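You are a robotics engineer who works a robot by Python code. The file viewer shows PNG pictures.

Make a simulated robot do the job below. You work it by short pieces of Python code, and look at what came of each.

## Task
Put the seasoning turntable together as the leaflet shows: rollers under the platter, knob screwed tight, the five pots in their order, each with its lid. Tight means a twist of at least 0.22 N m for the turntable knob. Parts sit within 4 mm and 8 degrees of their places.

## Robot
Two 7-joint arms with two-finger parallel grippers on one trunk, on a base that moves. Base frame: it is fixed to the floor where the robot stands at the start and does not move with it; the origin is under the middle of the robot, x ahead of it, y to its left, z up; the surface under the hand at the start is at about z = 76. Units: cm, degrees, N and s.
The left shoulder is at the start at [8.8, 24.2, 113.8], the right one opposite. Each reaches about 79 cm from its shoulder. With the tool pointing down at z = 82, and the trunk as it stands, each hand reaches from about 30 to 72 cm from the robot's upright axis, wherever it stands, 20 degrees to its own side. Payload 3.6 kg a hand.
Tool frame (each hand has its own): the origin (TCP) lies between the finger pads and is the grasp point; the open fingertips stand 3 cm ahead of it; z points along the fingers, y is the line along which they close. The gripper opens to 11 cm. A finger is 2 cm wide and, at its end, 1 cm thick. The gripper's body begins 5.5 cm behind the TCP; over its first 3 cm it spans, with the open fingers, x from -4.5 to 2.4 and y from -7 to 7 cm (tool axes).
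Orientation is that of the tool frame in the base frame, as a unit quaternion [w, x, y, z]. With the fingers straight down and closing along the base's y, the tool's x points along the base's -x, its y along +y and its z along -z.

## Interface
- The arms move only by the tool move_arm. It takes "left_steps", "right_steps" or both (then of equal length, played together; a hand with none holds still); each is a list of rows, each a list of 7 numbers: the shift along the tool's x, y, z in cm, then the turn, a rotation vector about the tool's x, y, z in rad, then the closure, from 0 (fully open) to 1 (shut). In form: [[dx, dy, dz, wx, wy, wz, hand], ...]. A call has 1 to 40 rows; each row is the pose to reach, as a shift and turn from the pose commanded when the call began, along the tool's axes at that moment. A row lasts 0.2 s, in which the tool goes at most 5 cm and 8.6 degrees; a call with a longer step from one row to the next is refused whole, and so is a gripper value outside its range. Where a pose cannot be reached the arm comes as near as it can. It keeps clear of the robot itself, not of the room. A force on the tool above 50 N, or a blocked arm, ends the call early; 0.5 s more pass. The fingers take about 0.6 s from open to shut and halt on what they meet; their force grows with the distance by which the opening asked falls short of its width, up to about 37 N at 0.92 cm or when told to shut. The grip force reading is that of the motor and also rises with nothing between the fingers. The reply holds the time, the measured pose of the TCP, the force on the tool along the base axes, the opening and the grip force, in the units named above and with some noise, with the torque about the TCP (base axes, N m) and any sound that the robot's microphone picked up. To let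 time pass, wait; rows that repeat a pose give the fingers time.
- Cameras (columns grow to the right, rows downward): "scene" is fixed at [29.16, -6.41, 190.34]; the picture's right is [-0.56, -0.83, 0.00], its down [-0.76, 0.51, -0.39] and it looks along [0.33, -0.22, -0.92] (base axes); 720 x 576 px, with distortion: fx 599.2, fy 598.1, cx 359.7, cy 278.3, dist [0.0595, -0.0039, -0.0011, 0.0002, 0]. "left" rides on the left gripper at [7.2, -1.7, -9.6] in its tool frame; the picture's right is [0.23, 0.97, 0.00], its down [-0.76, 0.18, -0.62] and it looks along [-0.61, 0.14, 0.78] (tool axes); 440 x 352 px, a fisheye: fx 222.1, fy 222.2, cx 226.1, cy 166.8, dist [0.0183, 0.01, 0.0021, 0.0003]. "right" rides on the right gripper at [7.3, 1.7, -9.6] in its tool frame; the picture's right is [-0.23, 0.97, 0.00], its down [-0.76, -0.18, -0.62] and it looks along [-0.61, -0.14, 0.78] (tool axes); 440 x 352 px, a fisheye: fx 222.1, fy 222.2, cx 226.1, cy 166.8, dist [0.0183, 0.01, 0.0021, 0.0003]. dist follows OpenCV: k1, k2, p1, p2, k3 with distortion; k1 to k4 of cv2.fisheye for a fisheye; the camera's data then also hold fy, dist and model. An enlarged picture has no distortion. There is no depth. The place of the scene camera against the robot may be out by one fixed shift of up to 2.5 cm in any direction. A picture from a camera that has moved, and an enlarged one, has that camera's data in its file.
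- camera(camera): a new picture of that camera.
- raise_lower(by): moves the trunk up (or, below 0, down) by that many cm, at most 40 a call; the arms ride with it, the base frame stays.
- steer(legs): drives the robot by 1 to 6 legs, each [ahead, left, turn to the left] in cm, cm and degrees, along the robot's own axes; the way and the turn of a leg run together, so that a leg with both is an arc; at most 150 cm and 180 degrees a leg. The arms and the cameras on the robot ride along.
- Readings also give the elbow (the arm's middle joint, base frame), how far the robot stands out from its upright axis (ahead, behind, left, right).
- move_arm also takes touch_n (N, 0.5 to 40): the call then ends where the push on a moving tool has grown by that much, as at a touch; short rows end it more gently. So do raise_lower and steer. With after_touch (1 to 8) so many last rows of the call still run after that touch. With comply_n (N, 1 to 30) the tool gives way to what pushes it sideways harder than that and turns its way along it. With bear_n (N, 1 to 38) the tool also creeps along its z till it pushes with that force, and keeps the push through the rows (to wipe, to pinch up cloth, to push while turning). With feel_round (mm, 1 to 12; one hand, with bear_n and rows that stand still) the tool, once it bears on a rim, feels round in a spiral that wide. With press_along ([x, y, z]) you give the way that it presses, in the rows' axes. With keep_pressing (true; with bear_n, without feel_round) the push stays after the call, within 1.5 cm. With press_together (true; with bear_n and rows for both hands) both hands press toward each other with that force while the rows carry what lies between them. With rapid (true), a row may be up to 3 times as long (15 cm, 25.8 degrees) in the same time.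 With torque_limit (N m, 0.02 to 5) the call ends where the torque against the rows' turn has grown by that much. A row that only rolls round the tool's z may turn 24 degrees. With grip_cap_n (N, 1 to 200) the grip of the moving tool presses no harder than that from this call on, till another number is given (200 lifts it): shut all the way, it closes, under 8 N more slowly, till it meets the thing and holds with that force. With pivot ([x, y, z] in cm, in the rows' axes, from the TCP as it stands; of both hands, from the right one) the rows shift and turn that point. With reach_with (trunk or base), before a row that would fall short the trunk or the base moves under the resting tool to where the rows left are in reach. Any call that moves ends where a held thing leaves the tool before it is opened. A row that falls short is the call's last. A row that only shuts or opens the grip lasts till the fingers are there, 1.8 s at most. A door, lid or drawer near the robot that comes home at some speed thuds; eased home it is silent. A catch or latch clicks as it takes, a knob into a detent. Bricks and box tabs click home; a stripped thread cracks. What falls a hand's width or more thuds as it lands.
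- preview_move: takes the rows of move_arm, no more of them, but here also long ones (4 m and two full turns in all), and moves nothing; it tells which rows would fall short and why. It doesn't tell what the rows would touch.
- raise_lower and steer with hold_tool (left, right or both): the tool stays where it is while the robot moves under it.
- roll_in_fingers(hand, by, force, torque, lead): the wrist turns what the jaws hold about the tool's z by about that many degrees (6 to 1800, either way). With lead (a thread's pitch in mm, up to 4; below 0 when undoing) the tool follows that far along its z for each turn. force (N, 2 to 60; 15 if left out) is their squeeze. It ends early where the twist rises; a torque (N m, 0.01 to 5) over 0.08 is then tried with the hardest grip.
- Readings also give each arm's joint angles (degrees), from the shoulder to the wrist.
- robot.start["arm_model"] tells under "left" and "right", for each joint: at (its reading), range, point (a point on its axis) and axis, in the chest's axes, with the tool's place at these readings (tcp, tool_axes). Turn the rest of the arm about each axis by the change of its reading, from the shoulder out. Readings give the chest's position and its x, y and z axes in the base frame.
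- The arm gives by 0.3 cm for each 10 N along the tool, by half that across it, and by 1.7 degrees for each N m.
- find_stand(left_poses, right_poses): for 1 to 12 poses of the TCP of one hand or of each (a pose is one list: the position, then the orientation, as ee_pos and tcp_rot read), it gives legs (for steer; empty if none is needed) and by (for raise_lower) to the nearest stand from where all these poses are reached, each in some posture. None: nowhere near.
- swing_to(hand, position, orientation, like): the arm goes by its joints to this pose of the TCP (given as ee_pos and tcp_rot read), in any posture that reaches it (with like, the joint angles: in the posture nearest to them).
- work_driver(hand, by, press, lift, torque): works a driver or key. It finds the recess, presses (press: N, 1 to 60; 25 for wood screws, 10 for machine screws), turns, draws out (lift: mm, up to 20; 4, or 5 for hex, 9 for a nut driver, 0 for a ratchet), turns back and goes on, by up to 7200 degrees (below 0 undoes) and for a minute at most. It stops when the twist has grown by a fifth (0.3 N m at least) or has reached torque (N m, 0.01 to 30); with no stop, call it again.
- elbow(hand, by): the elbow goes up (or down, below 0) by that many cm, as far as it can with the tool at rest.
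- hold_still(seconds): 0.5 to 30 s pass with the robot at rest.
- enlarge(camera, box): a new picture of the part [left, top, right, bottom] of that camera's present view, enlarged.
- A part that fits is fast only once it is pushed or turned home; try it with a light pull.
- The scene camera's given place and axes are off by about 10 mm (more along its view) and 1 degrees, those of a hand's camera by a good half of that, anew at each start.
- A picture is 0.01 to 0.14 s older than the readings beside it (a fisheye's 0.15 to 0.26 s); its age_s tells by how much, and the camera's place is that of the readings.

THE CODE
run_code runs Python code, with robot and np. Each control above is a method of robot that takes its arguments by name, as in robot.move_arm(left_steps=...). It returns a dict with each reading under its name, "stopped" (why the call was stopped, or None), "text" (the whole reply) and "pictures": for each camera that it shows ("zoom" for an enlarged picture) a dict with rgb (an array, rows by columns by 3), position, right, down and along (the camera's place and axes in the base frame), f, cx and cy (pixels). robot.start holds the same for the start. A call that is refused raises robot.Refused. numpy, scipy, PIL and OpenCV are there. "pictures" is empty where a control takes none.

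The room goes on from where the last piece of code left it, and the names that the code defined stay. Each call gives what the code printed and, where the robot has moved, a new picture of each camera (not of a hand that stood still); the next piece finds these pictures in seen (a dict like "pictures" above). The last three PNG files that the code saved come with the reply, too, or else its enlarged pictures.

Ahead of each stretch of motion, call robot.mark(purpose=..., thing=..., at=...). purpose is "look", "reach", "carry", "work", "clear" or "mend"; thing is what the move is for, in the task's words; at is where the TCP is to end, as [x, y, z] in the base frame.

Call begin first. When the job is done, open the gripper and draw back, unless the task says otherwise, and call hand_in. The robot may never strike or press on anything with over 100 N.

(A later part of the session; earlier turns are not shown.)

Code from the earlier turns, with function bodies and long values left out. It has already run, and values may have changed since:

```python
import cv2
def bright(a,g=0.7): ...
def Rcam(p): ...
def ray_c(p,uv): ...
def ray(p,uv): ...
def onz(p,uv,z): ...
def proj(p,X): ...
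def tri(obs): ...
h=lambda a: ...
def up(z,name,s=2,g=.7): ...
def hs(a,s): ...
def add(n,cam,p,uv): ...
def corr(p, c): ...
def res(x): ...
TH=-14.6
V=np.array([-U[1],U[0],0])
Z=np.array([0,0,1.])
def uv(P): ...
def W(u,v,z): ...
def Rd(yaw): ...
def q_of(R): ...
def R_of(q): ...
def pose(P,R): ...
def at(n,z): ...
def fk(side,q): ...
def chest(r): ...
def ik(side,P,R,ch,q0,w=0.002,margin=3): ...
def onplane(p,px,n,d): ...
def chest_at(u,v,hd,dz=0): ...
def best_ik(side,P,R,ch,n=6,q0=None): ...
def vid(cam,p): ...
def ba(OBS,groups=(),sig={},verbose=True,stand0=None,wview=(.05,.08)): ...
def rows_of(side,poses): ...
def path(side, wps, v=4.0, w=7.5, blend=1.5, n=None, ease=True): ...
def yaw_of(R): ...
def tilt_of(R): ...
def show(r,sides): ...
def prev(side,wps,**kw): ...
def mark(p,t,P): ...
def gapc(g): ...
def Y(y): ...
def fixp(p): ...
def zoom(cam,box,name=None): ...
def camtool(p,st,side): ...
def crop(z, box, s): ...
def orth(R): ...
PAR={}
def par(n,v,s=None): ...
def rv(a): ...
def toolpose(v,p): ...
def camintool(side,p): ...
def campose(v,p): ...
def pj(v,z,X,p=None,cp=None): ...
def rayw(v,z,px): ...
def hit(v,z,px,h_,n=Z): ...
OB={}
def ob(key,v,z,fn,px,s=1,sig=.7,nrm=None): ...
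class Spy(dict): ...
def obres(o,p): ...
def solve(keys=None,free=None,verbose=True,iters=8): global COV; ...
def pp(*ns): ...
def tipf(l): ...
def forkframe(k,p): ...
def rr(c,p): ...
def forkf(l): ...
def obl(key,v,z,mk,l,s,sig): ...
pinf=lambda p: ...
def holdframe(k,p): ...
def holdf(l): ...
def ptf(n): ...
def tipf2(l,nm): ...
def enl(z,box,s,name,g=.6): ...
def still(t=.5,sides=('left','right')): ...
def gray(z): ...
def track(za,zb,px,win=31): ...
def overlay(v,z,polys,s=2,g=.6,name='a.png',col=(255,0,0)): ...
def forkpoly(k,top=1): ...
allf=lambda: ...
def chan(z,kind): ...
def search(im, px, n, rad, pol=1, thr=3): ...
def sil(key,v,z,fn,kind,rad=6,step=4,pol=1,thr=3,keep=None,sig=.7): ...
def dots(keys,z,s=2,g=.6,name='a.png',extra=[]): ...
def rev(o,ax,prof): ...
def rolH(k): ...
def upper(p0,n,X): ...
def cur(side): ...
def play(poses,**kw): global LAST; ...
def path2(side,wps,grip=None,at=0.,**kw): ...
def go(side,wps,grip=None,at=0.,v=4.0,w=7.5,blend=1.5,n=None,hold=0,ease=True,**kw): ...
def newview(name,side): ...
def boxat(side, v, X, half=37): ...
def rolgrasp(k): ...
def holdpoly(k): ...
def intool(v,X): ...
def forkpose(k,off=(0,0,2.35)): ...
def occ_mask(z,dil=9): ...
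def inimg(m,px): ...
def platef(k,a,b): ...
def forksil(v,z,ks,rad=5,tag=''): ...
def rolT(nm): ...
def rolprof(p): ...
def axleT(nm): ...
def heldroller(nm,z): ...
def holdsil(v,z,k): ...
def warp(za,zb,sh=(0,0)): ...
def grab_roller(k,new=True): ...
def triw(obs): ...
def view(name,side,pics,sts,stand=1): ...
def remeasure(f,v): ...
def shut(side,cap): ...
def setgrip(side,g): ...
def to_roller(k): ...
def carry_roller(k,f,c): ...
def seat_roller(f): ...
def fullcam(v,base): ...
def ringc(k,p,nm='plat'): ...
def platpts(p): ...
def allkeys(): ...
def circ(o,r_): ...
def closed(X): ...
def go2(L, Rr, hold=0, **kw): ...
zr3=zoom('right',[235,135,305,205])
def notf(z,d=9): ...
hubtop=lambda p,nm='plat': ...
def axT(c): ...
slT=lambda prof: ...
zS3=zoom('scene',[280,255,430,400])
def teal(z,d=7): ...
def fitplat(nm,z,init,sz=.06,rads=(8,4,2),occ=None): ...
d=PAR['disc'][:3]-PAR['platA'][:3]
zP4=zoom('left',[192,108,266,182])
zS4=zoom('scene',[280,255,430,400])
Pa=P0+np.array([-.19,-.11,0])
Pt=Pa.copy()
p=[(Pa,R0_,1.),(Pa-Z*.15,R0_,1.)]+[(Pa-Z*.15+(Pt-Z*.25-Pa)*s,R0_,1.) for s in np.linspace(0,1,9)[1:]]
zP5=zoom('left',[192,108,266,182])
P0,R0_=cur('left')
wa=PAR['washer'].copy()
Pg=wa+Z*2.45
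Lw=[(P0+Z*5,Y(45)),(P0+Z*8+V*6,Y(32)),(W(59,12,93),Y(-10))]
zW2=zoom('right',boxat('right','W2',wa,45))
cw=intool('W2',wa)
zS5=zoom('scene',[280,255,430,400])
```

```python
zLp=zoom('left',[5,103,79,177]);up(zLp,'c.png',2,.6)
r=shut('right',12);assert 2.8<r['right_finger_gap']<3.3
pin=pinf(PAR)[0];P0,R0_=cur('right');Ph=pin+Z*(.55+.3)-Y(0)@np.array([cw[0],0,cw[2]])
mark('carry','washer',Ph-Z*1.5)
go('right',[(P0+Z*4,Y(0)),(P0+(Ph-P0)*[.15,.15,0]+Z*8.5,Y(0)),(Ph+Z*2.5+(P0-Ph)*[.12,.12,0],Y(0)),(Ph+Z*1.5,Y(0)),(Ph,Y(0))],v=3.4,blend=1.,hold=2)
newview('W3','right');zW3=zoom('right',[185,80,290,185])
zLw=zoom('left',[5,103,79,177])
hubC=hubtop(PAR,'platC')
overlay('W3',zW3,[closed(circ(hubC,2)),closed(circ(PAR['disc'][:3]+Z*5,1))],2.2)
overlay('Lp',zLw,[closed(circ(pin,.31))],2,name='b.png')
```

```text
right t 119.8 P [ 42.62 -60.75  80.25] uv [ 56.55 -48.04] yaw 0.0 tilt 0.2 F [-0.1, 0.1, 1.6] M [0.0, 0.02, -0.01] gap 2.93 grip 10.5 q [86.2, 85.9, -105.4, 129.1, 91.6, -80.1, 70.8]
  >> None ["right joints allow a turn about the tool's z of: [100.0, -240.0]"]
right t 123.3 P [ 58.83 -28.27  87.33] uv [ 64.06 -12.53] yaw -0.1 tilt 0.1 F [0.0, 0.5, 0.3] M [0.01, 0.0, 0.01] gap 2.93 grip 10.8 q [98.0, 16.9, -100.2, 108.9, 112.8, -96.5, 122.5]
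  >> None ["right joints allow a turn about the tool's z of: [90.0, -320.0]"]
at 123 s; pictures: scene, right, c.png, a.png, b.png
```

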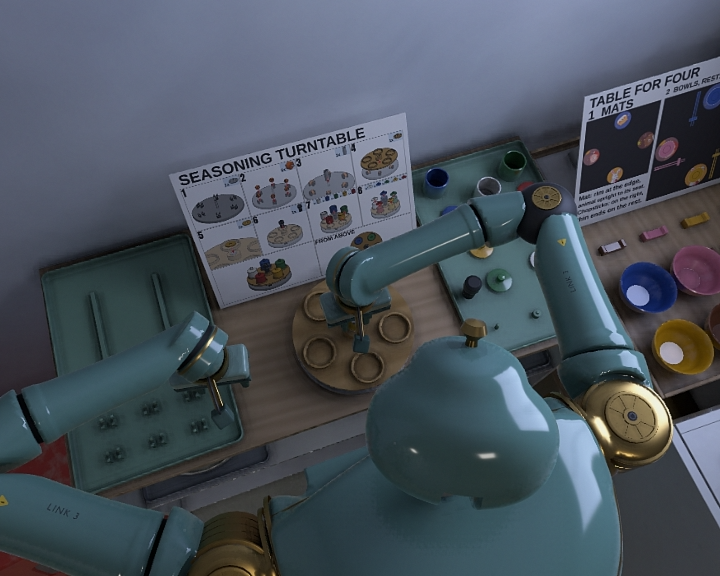

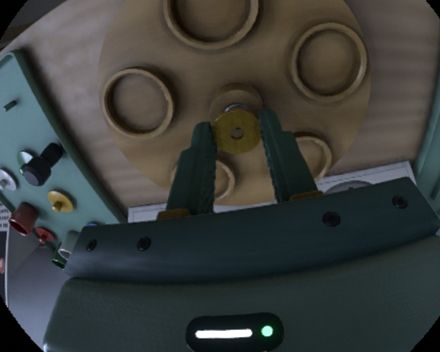

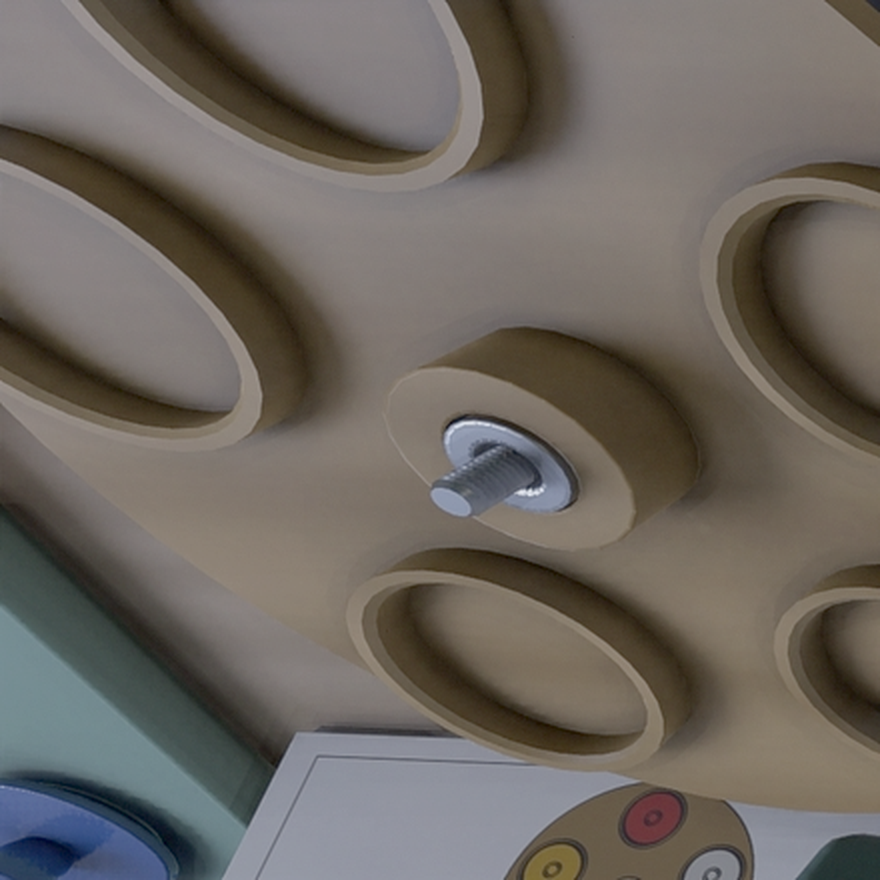

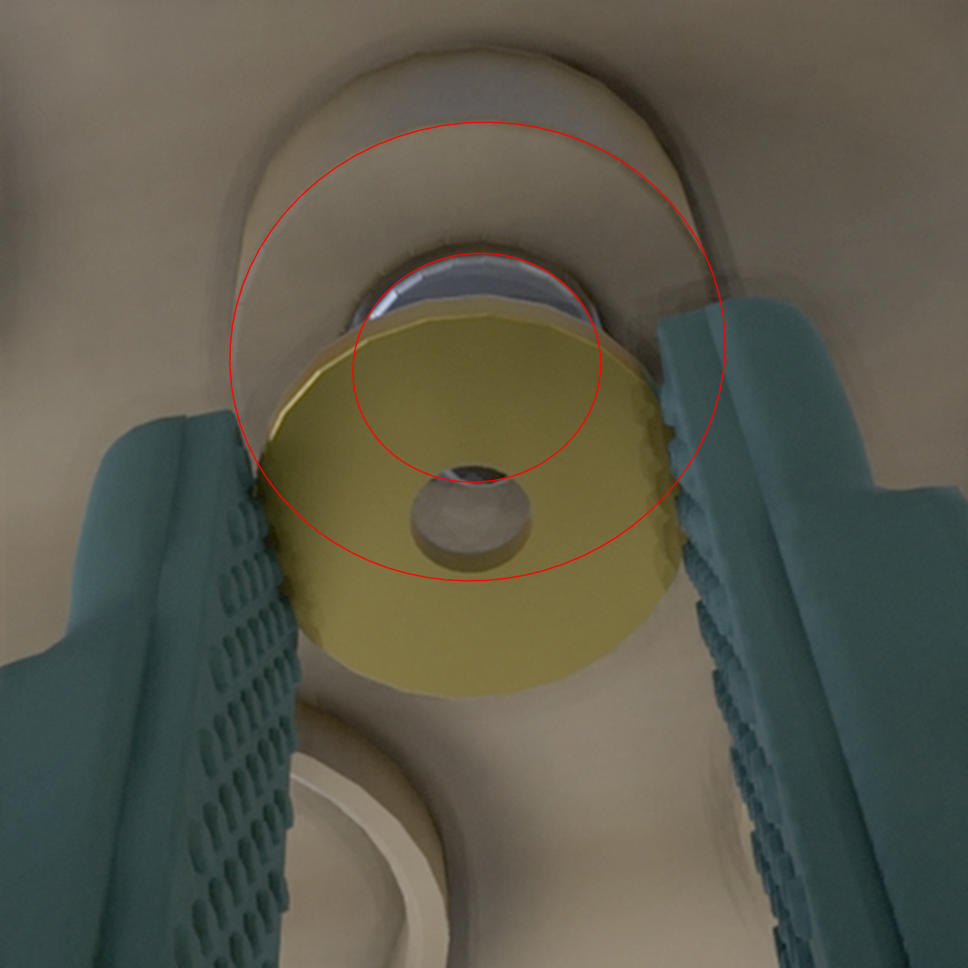

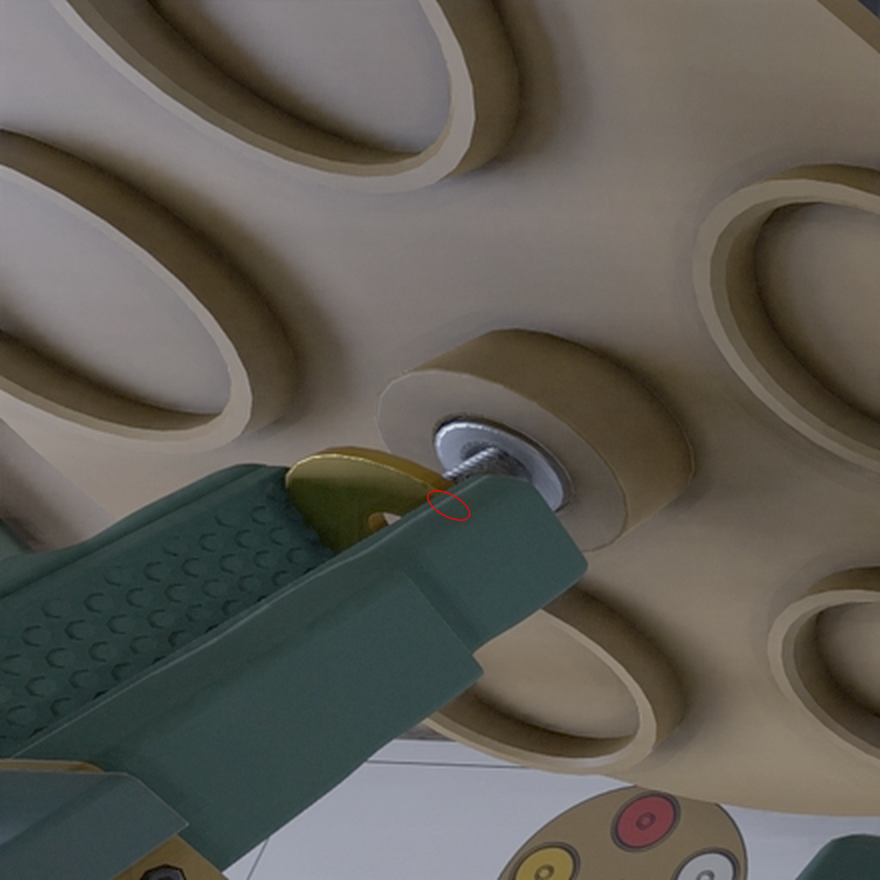

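```python
par('hw',[cw[0],0,cw[2],0,0],[.1,.05,.05,1.5,1])
wT=lambda r_,h_=0:(lambda p:rev(p['hw'][:3],axT(p['hw']),[(r_,h_)]))
zW3b=zoom('right',[95,0,375,200]);tm=teal(zW3,11);tmb=teal(zW3b,5)
for rad in(8,3):
    sil('hw1s','right',zW3,wT(PAR['wsh'][0]),'yellow',rad,4,keep=lambda p0,n,X:(X[:,0]<-.9));sil('hw2s','right',zW3,wT(.45),'yellow',rad,3,pol=-1,keep=lambda p0,n,X:n[:,1]<0)
    solve(['hw1s','hw2s'],['hw'],verbose=False)
    sil('slW3','W3',zW3,lambda p:circ(p['disc'][:3]+Z*5.0,1.),'blue',rad,3,keep=lambda p0,n,X:n[:,1]<-.65)
    sil('hubW3','W3',zW3,lambda p:circ(hubtop(p,'platC'),p['psh'][3]),'gray',rad,4,pol=0,thr=1,keep=lambda p0,n,X:(n[:,1]<0)&~inimg(tm,p0))
    for k in range(5): sil('rgW3%d'%k,'W3',zW3b,lambda p,k=k:circ(ringc(k,p,'platC'),p['ring'][0]),'gray',3,4,thr=1.5,keep=lambda p0,n,X:~inimg(tmb,p0))
    ks=[k for k in OB if 'W3' in k];solve(ks,['v_W3'])
pp('v_W3');print(PAR['hw']);print('pin in tool',intool('W3',pinf(PAR)[0]))
dots(['hw1s','hw2s','slW3','hubW3'],zW3,2.2);dots([k for k in ks if k.startswith('rg')],zW3b,2.2,name='b.png')
```

```text
rms>1.5: {}
rms>1.5: {}
v_W3 [-0.002, 0.009, -0.01, -0.007, -0.22, -0.018] +- [0.01, 0.01, 0.01, 0.08, 0.08, 0.05]
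[-0.02  0.    2.46  1.51  1.08]
pin in tool [0.06 0.13 3.29]
at 123 s; pictures: a.png, b.png
```

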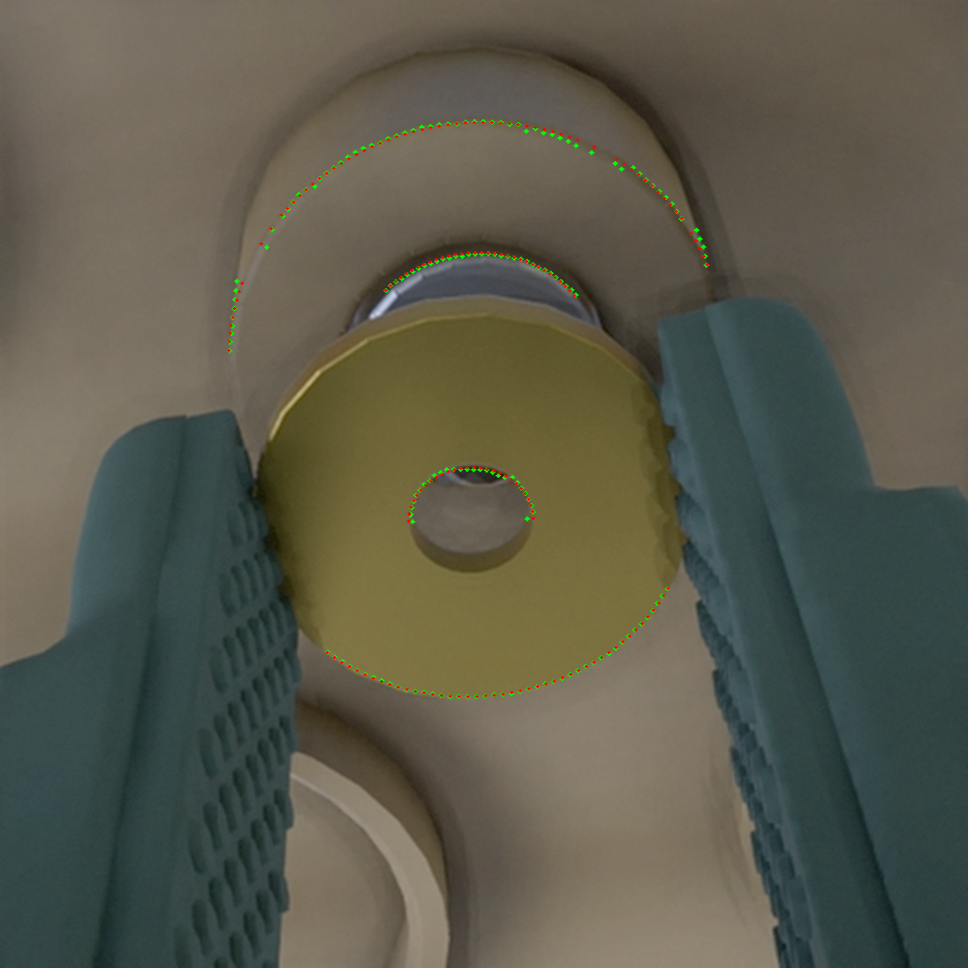

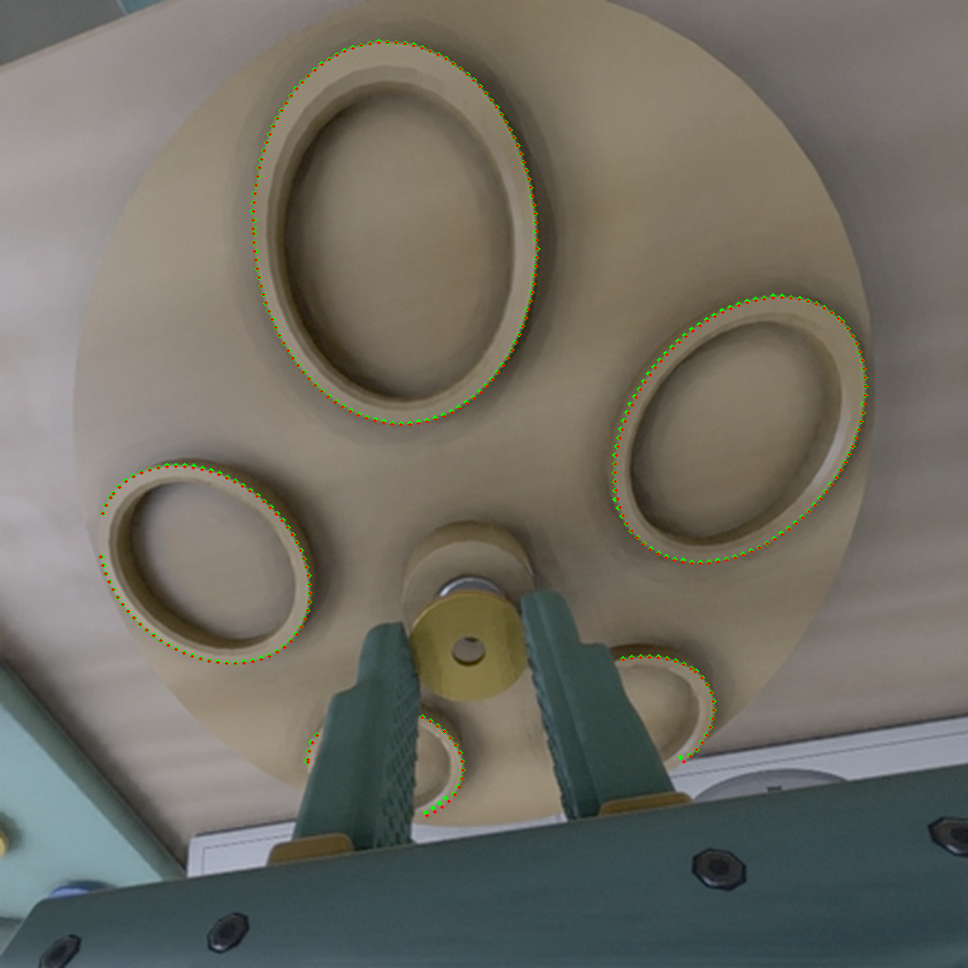

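```python
zz=zoom('right',[212,108,262,158]);overlay('W3',zz,[closed(circ(pinf(PAR)[0],.31)),closed(circ(pinf(PAR)[0]-Z*.09,.4))],2,name='b.png')
P0,R0_=cur('right');d=(intool('W3',pinf(PAR)[0])-PAR['hw'][:3])*[.85,.85,0];Pa=P0+R0_@d-Z*.1;Pt=Pa.copy();Pt[2]=hubtop(PAR,'platC')[2]+3
mark('carry','washer',Pt)
p=[(Pa,R0_,1.),(Pa-Z*.1,R0_,1.)]+[(Pa-Z*.1+(Pt-Z*.1-Pa)*s,R0_,1.) for s in np.linspace(0,1,6)[1:]]
r=play({'right':p},touch_n=3.5)
print('dz',cur('right')[0][2]-Pt[2]);zW4=zoom('right',[195,95,280,180]);up(zW4,'a.png',2,.6)
```

```text
right t 125.0 P [ 58.88 -28.13  85.62] uv [ 64.07 -12.38] yaw -0.1 tilt 0.2 F [-1.3, -0.8, 1.1] M [0.0, 0.01, 0.0] gap 2.93 grip 10.6 q [95.3, 16.6, -100.1, 107.9, 110.2, -96.5, 122.3]
  >> None ["right joints allow a turn about the tool's z of: [90.0, -320.0]"]
dz 0.06006808703466504
at 125 s; pictures: scene, right, b.png, a.png
```

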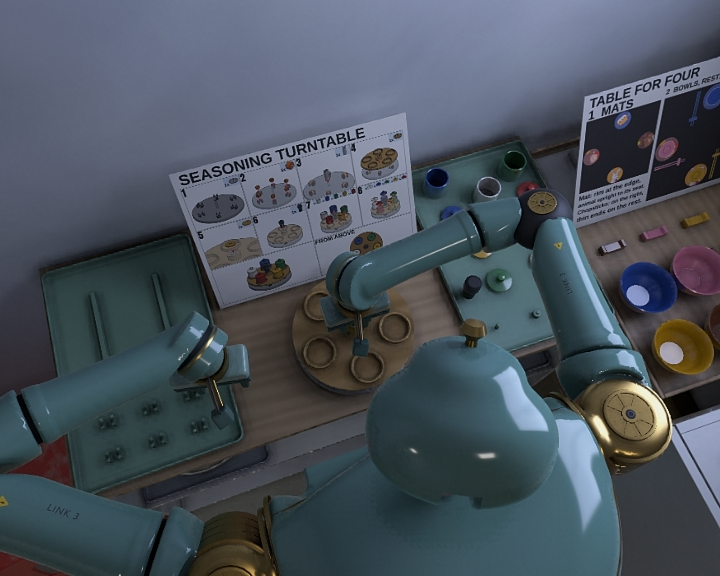

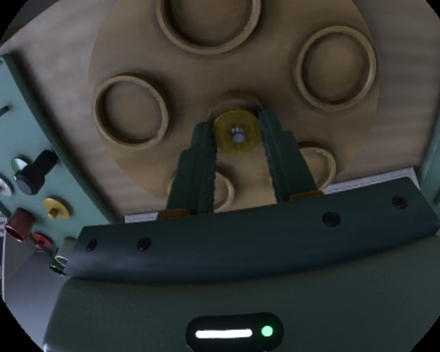

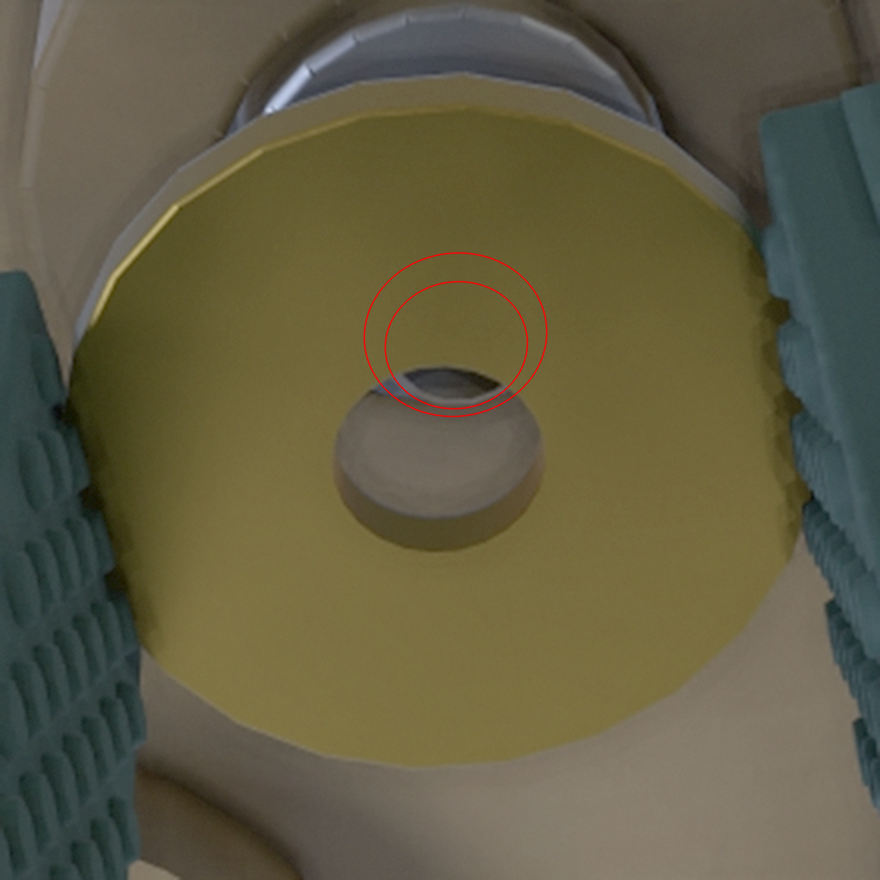

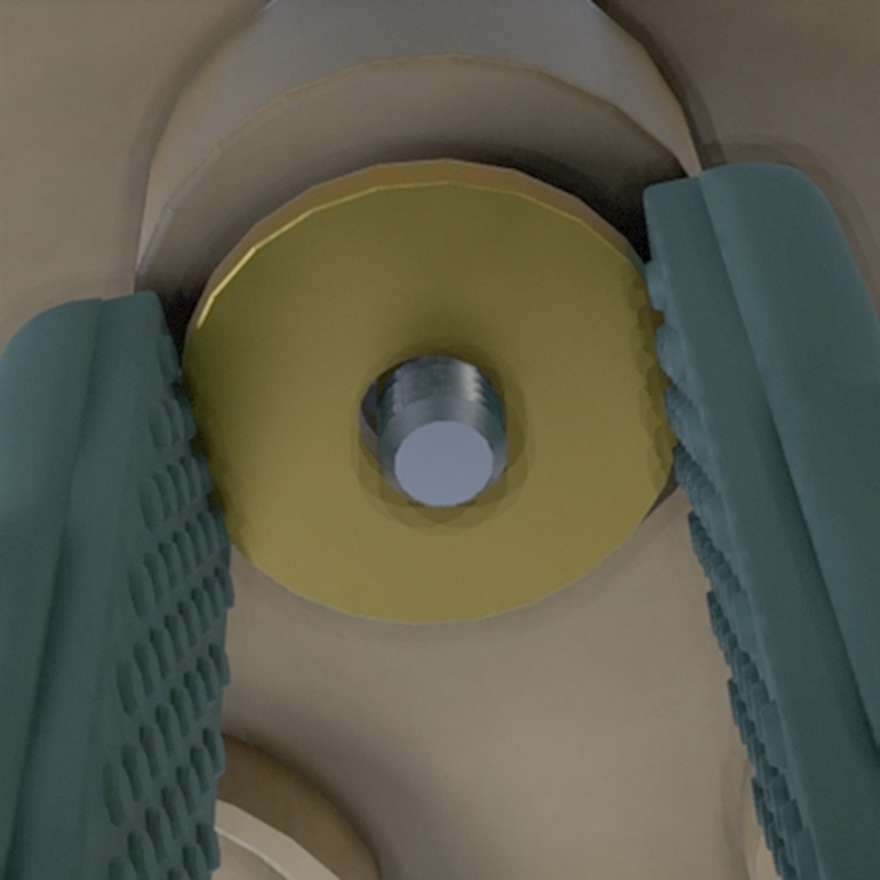

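```python
kn=PAR['knob'].copy()
vs=hit('Sl1',zr3,hs([(400,429),(466,440),(338,446),(293,484),(277,527),(388,599),(516,510)],1.6),kn[2]);d=vs-kn
print(np.linalg.norm(d,axis=1),(np.degrees(np.arctan2(d[:,1],d[:,0]))-TH)%30)
va=np.degrees(np.angle(np.exp(1j*12*(np.arctan2(d[:,1],d[:,0])-np.radians(TH))).mean()))/12;print('vertex at',va)
ky=90+((va+15+15)%30-15);print('yaw',ky)
P0,R0_=cur('right')
Rw=[(P0+Z*3.5,Y(0)),(P0+Z*5.5-V*5,Y(15)),(kn+Z*8.5+V*3,Y(ky)),(kn+Z*5.5,Y(ky))]
prev('right',Rw+[(kn+Z*.6,Y(ky))])
prev('right',[(P0+Z*5,Y(90)),(P0+Z*8,Y(180)),(P0+Z*4,Y(180))])
```

```text
[1.15 1.15 1.15 1.15 1.19 1.26 1.23] [22.52 17.66 24.15 26.88 27.04 22.07 19.27]
vertex at -7.162452913007243
yaw 97.83754708699276
every row is in reach
right hand would fall short: row 26, 27 (row 26: joint 3, 5, 7 at its end (1 is at the shoulder); short by 0.7 cm and 72.0 degrees; another posture of the arm reaches the last pose; with reach_with the robot looks for a place from which the rows are in reach)
at 125 s; pictures: scene
```

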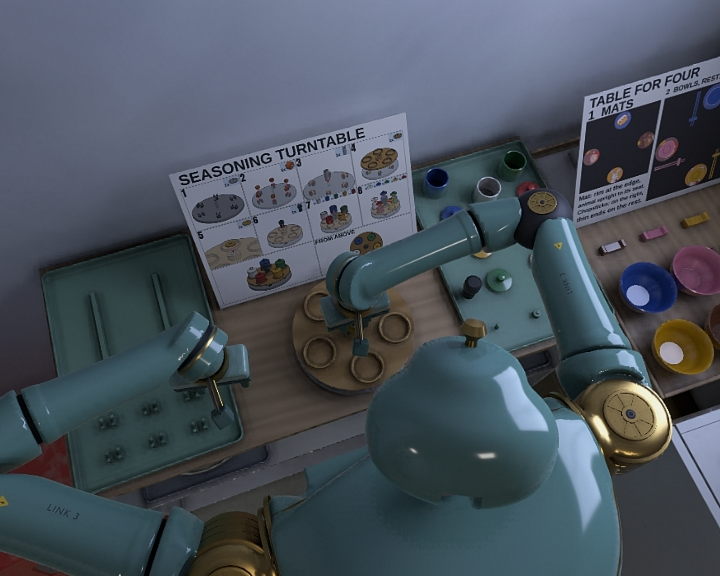

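```python
mark('clear','washer',P0+Z*3.5);setgrip('right',gapc(5.2))
mark('reach','knob',kn+Z*.6)
r=go('right',Rw,v=3.6,w=8.2,blend=1.,hold=2)
newview('K1','right');zK1=zoom('right',boxat('right','K1',kn-Z*2,45))
overlay('K1',zK1,[closed(circ(kn,1.17)),closed(circ(kn-Z*.45,1.6)),closed(circ(kn-Z*2.3,1.6)),closed(circ(kn-Z*5.6,1.3))],2.2)
zLw=zoom('left',[5,103,79,177]);up(zLw,'b.png',1.6,.6)
```

```text
right t 125.8 P [ 58.93 -28.13  85.57] uv [ 64.12 -12.37] yaw -0.1 tilt 0.2 F [-0.1, 0.3, -0.3] M [0.01, 0.03, 0.0] gap 5.21 grip 0.1 q [95.2, 16.6, -100.1, 107.8, 110.2, -96.5, 122.2]
  >> None ["right joints allow a turn about the tool's z of: [90.0, -320.0]"]
right t 129.4 P [ 53.8  -52.38  87.41] uv [ 65.27 -37.13] yaw 98.0 tilt 0.4 F [0.1, 0.8, -0.6] M [-0.04, 0.03, 0.01] gap 5.21 grip 0.0 q [80.7, 61.5, -79.7, 122.8, 112.3, -108.0, -2.4]
  >> None ["right joints allow a turn about the tool's z of: [180.0, -190.0]"]
at 129 s; pictures: scene, right, a.png, b.png
```

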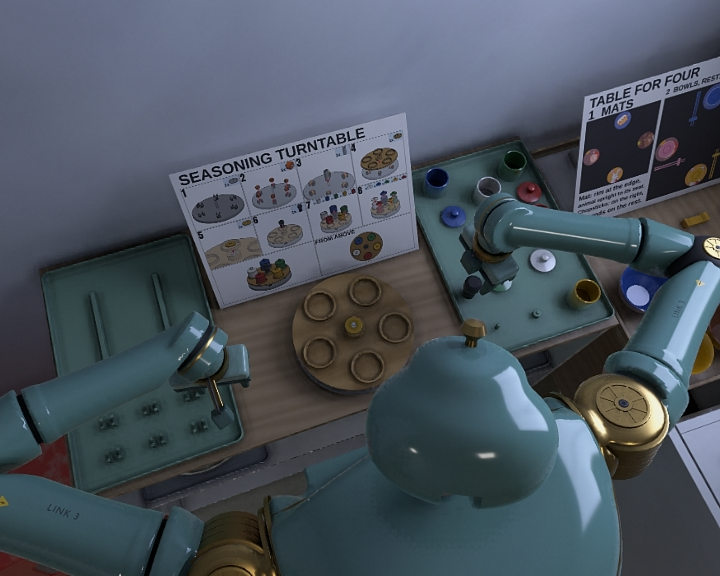

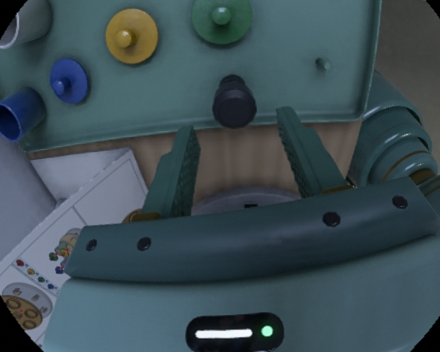

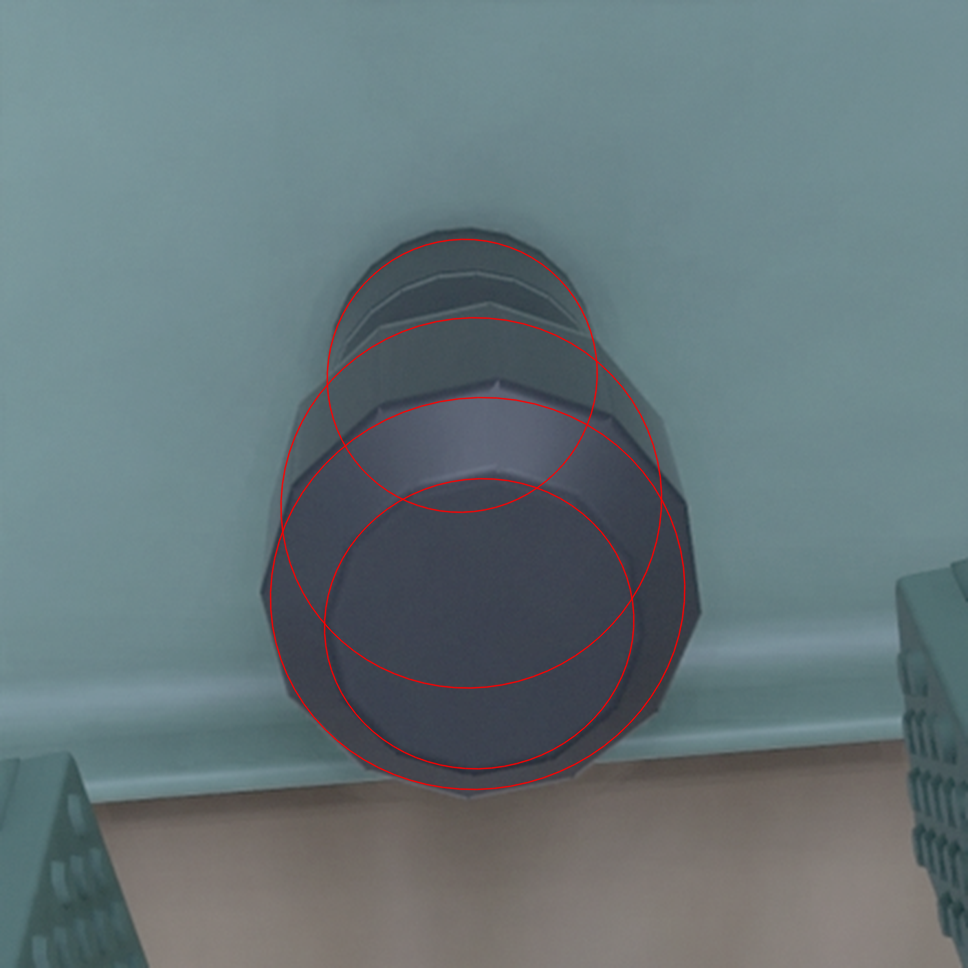

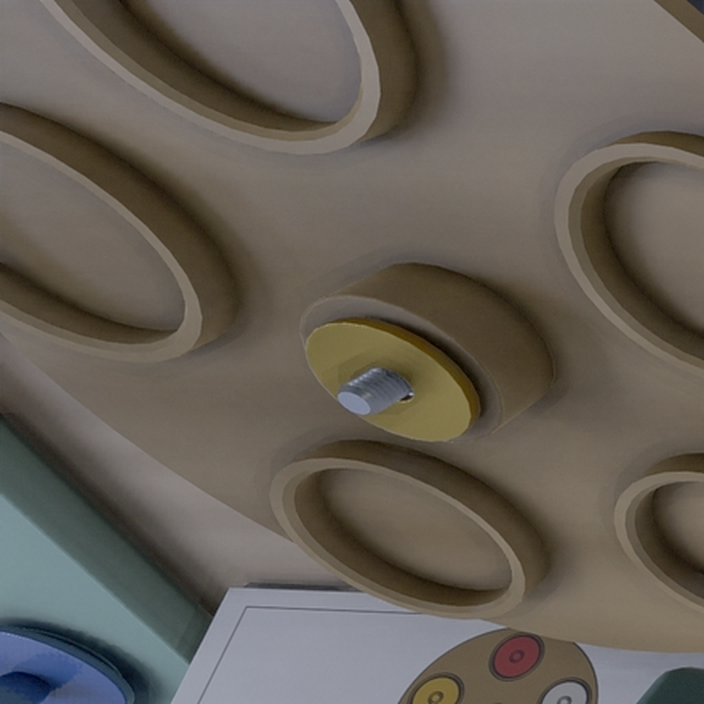

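```python
par('kv',[1.7,.45,2.3,TH+va],[.3,.2,.5,10]);par('kb',[1.3,5.6],[.2,.3])
def kvf(l,lev=1): return lambda p:np.array([p['knob']-Z*p['kv'][lev]+p['kv'][0]*np.array([np.cos(np.radians(p['kv'][3]+30*k)),np.sin(np.radians(p['kv'][3]+30*k)),0]) for k in l])
def assign(key,v,z,px,s,lev=1):
    px=hs(px,s);c=pj(v,z,kvf(range(12),lev)(PAR));idx=[int(np.linalg.norm(c-q,axis=1).argmin()) for q in px];ob(key,v,z,kvf(idx,lev),px,1,1.2);return idx
print(assign('kvK1','K1',zK1,[(498,381),(380,409),(291,489),(261,593),(290,697),(367,769),(469,797),(577,775),(660,711),(700,612),(686,502),(610,418)],2.2))
print(assign('kvSl1','Sl1',zr3,[(395,361),(309,386),(246,436),(222,496),(244,553)],1.6))
print(assign('kvSl1b','Sl1',zr3,[(365,249),(283,273),(226,322),(204,385)],1.6,2),assign('kvK1b','K1',zK1,[(491,303),(379,327),(662,418)],2.2,2))
ob('knK1','K1',zK1,ptf('knob'),[(484,624)],2.2,2)
solve(allkeys(),verbose=False)
for rad in(8,3):
    sil('kbK1','K1',zK1,lambda p:circ(p['knob']-Z*p['kb'][1],p['kb'][0]),'dark',rad,4,keep=lambda p0,n,X:n[:,1]<-.3)
    sil('kbSl1','Sl1',zr3,lambda p:circ(p['knob']-Z*p['kb'][1],p['kb'][0]),'dark',rad,4,keep=lambda p0,n,X:(n[:,1]<-.2)&(n[:,0]<.2))
    solve(allkeys(),verbose=rad==3)
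pp('knob','kv','kb','v_K1','right');print(intool('K1',PAR['knob']))
dots(['kbK1','kvK1','kvK1b'],zK1,2.2)
zK1l=zoom('right',[40,0,260,110]);up(zK1l,'b.png',2.5,.6)
zK1g=zoom('right',[185,0,259,74]);zK1y=zoom('right',[95,0,169,74]);zK1b=zoom('right',[32,45,106,119])
```

```text
[9, 10, 11, 0, 1, 2, 3, 4, 5, 6, 7, 8]
[6, 7, 8, 9, 10]
[6, 7, 8, 9] [9, 10, 7]
rms>1.5: {'pot_rR0328': 2.0, 'lid_bR0328': 1.7, 'knobS896': 1.8, 'knobR1832n': 2.0, 'fsC1C1': 1.9, 'fsA1A1': 2.1, 'plL2': 1.6, 'fsSp1B1': 1.6}
knob [53.788, -52.44, 82.075] +- [0.04, 0.03, 0.07]
kv [1.692, 0.387, 2.203, -22.015] +- [0.01, 0.04, 0.04, 0.19]
kb [1.302, 5.779] +- [0.01, 0.04]
v_K1 [0.056, 0.024, 0.023, -0.004, 0.117, -0.02] +- [0.04, 0.04, 0.05, 0.08, 0.08, 0.1]
right [-0.7, 0.274, 0.374, -0.361, 0.121, -0.351] +- [0.02, 0.03, 0.04, 0.07, 0.07, 0.06]
[ 0.11 -0.02  5.48]
at 129 s; pictures: a.png, b.png
```

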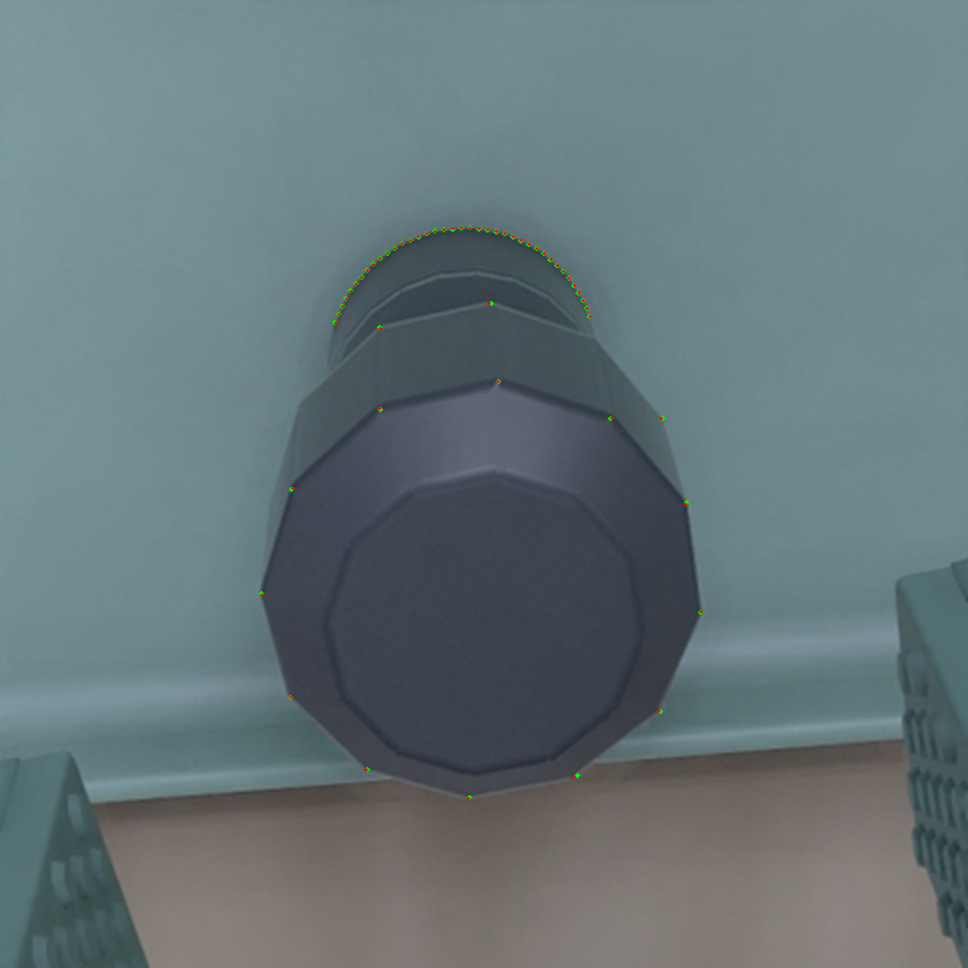

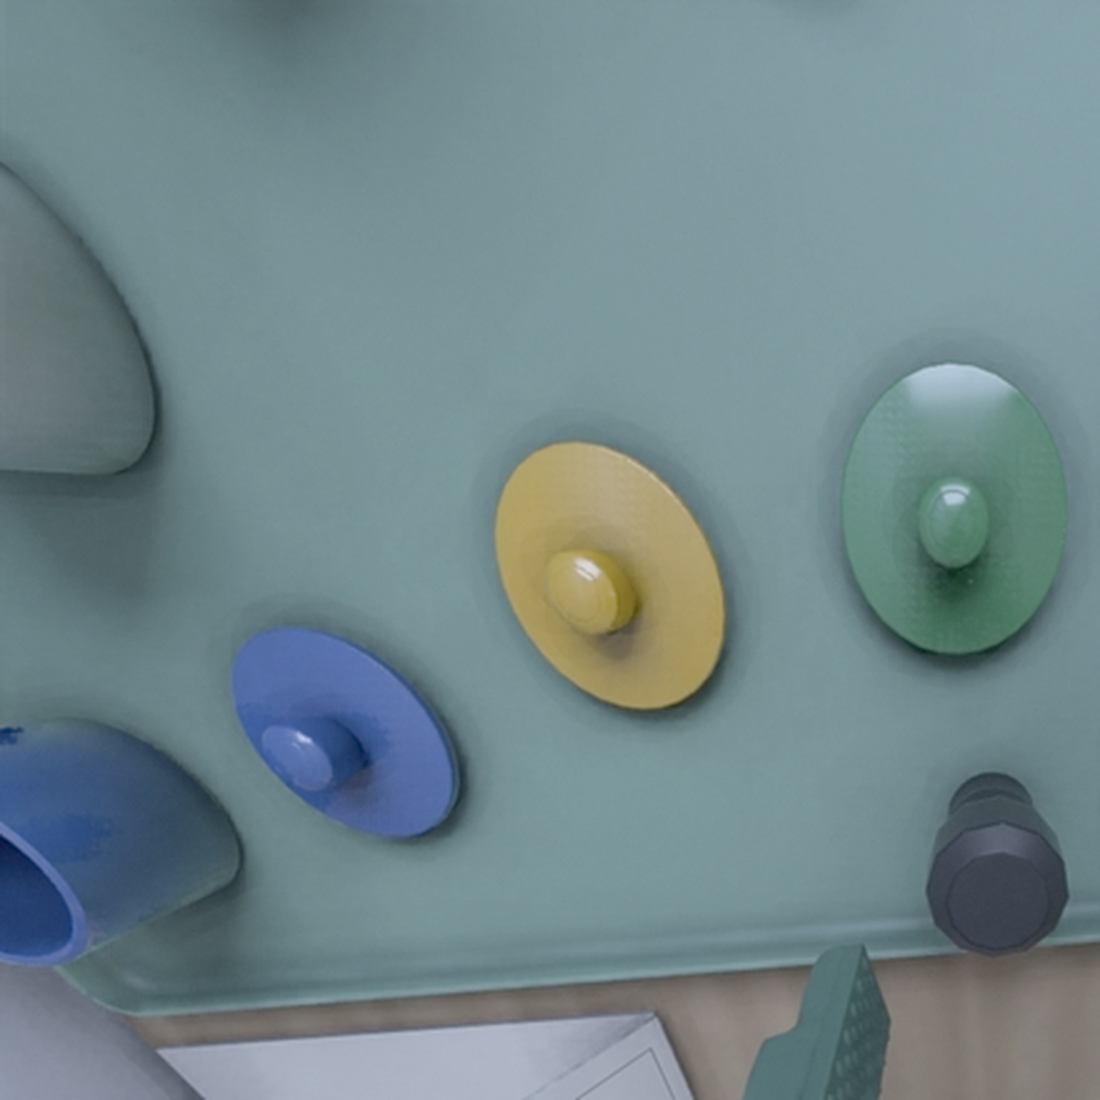

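```python
kn=PAR['knob'].copy();ky=PAR['kv'][3]-TH+15+90+15;ky=97.6;Pg=kn+Z*.6
mark('reach','knob',Pg)
go('right',[(Pg+Z*2.8,Y(ky)),(Pg,Y(ky))],v=1.8,blend=.4,hold=1)
newview('K2','right');zK2=zoom('right',boxat('right','K2',kn-Z*2,50))
def knobsil(key,v,z,top,ax,ang,rad,keep=None):
    pass
def headf(p): return np.vstack([kvf(range(12),1)(p),kvf(range(12),2)(p)])
for rad in(14,4):
    sil('khK2','K2',zK2,headf,'blue',rad,4,pol=0,keep=lambda p0,n,X:n[:,1]>-.5)
    sil('kbK2','K2',zK2,lambda p:circ(p['knob']-Z*p['kb'][1],p['kb'][0]),'dark',rad,4,keep=lambda p0,n,X:n[:,1]<-.3)
    solve(['khK2','kbK2'],['v_K2'])
ck=intool('K2',kn);print(ck,PAR['v_K2']);dots(['khK2','kbK2'],zK2,2.2)
```

```text
right t 131.0 P [ 53.81 -52.44  82.54] uv [ 65.29 -37.18] yaw 97.7 tilt 0.3 F [0.4, -0.3, -0.3] M [-0.04, 0.05, -0.01] gap 5.21 grip 0.1 q [73.5, 60.6, -80.3, 120.1, 102.0, -101.1, -6.7]
  >> None ["right joints allow a turn about the tool's z of: [180.0, -170.0]"]
rms>1.5: {'khK2': 1.9}
rms>1.5: {}
[0.01 0.02 0.56] [ 0.01 -0.02  0.05  0.01  0.03  0.  ]
at 131 s; pictures: scene, right, a.png
```

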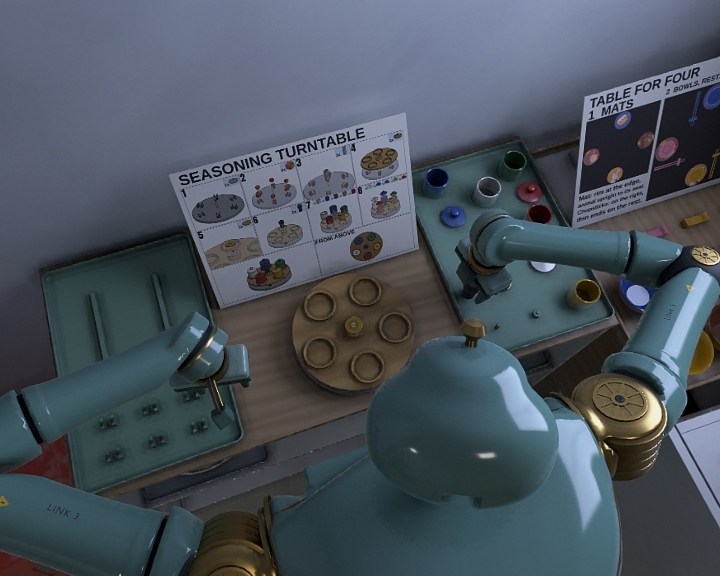

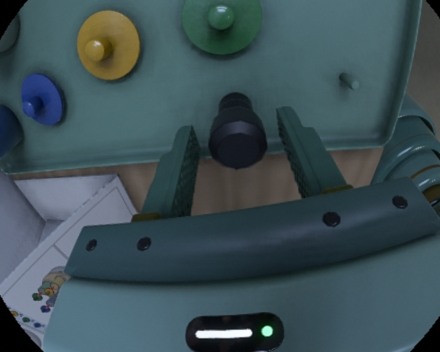

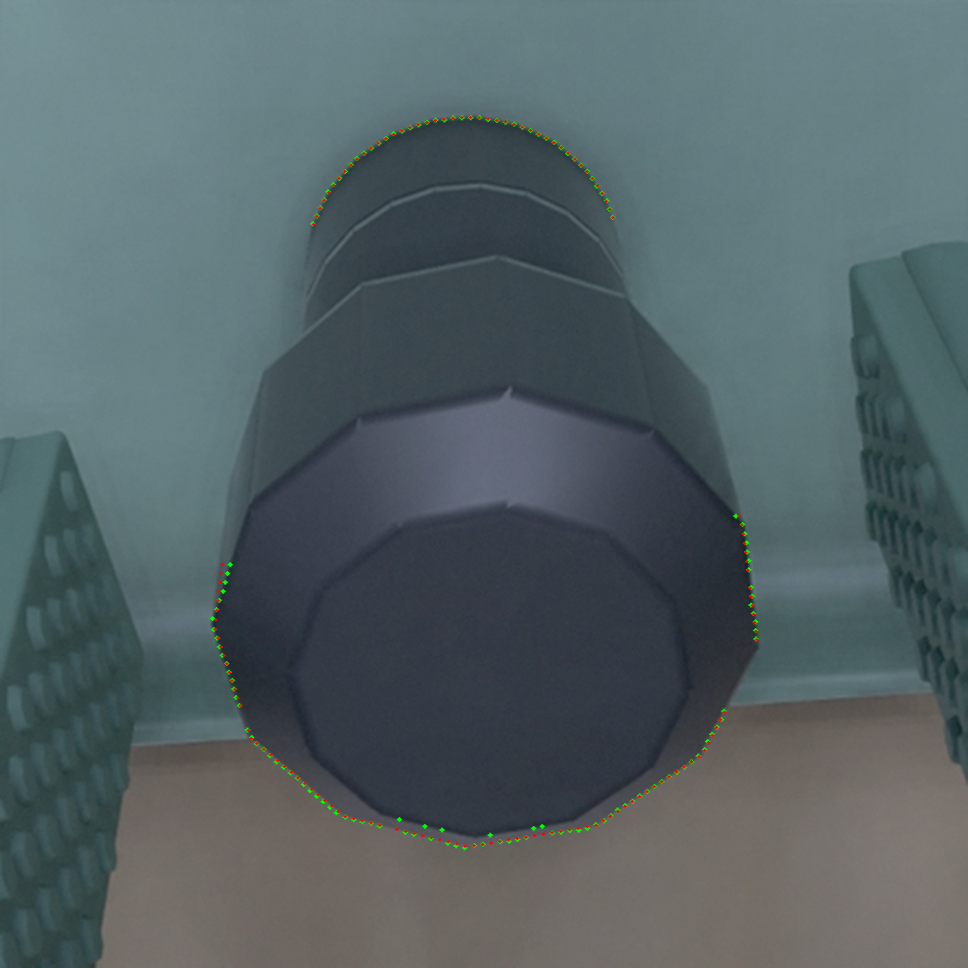

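```python
r=shut('right',25);assert 2.8<r['right_finger_gap']<3.4
pin=pinf(PAR)[0];P0,R0_=cur('right');Ph=pin+Z*(.7+6.31)
Rw=[(P0+Z*4.5,Y(ky)),(P0+(Ph-P0)*[.15,.15,0]+Z*9,Y(ky+15)),(Ph+Z*2.2+(P0-Ph)*[.08,.08,0],Y(180)),(Ph+Z*1.2,Y(180)),(Ph,Y(180))]
prev('right',Rw)
mark('carry','knob',Ph-Z*.8)
go('right',Rw,v=3.2,w=8.2,blend=1.,hold=2)
newview('K3','right');zK3=zoom('right',[185,60,290,165]);zK3b=zoom('right',[95,0,375,200])
zLk=zoom('left',[5,103,79,177]);up(zLk,'b.png',2,.6)
Pt,Rt=toolpose('K3',PAR)
overlay('K3',zK3,[closed(circ(hubtop(PAR,'platC'),2)),closed(circ(PAR['disc'][:3]+Z*5.3,1.575)),closed(circ(Pt+Rt@[0,0,6.33],1.3))],2.2)
```

```text
right t 132.7 P [ 53.8  -52.44  82.64] uv [ 65.28 -37.18] yaw 97.8 tilt 0.3 F [-0.7, -0.1, -0.7] M [0.02, 0.01, 0.03] gap 3.21 grip 21.7 q [73.6, 60.6, -80.3, 120.2, 102.4, -101.3, -6.4]
  >> None ["right joints allow a turn about the tool's z of: [180.0, -170.0]"]
every row is in reach
right t 136.0 P [ 58.97 -28.2   90.89] uv [ 64.17 -12.42] yaw 179.8 tilt 0.2 F [-0.3, -0.2, -0.2] M [0.01, 0.0, 0.0] gap 3.21 grip 22.0 q [84.1, 16.4, -78.4, 110.1, 121.6, -127.2, -43.4]
  >> None ["right joints allow a turn about the tool's z of: [280.0, -150.0]"]
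at 136 s; pictures: scene, right, b.png, a.png
```

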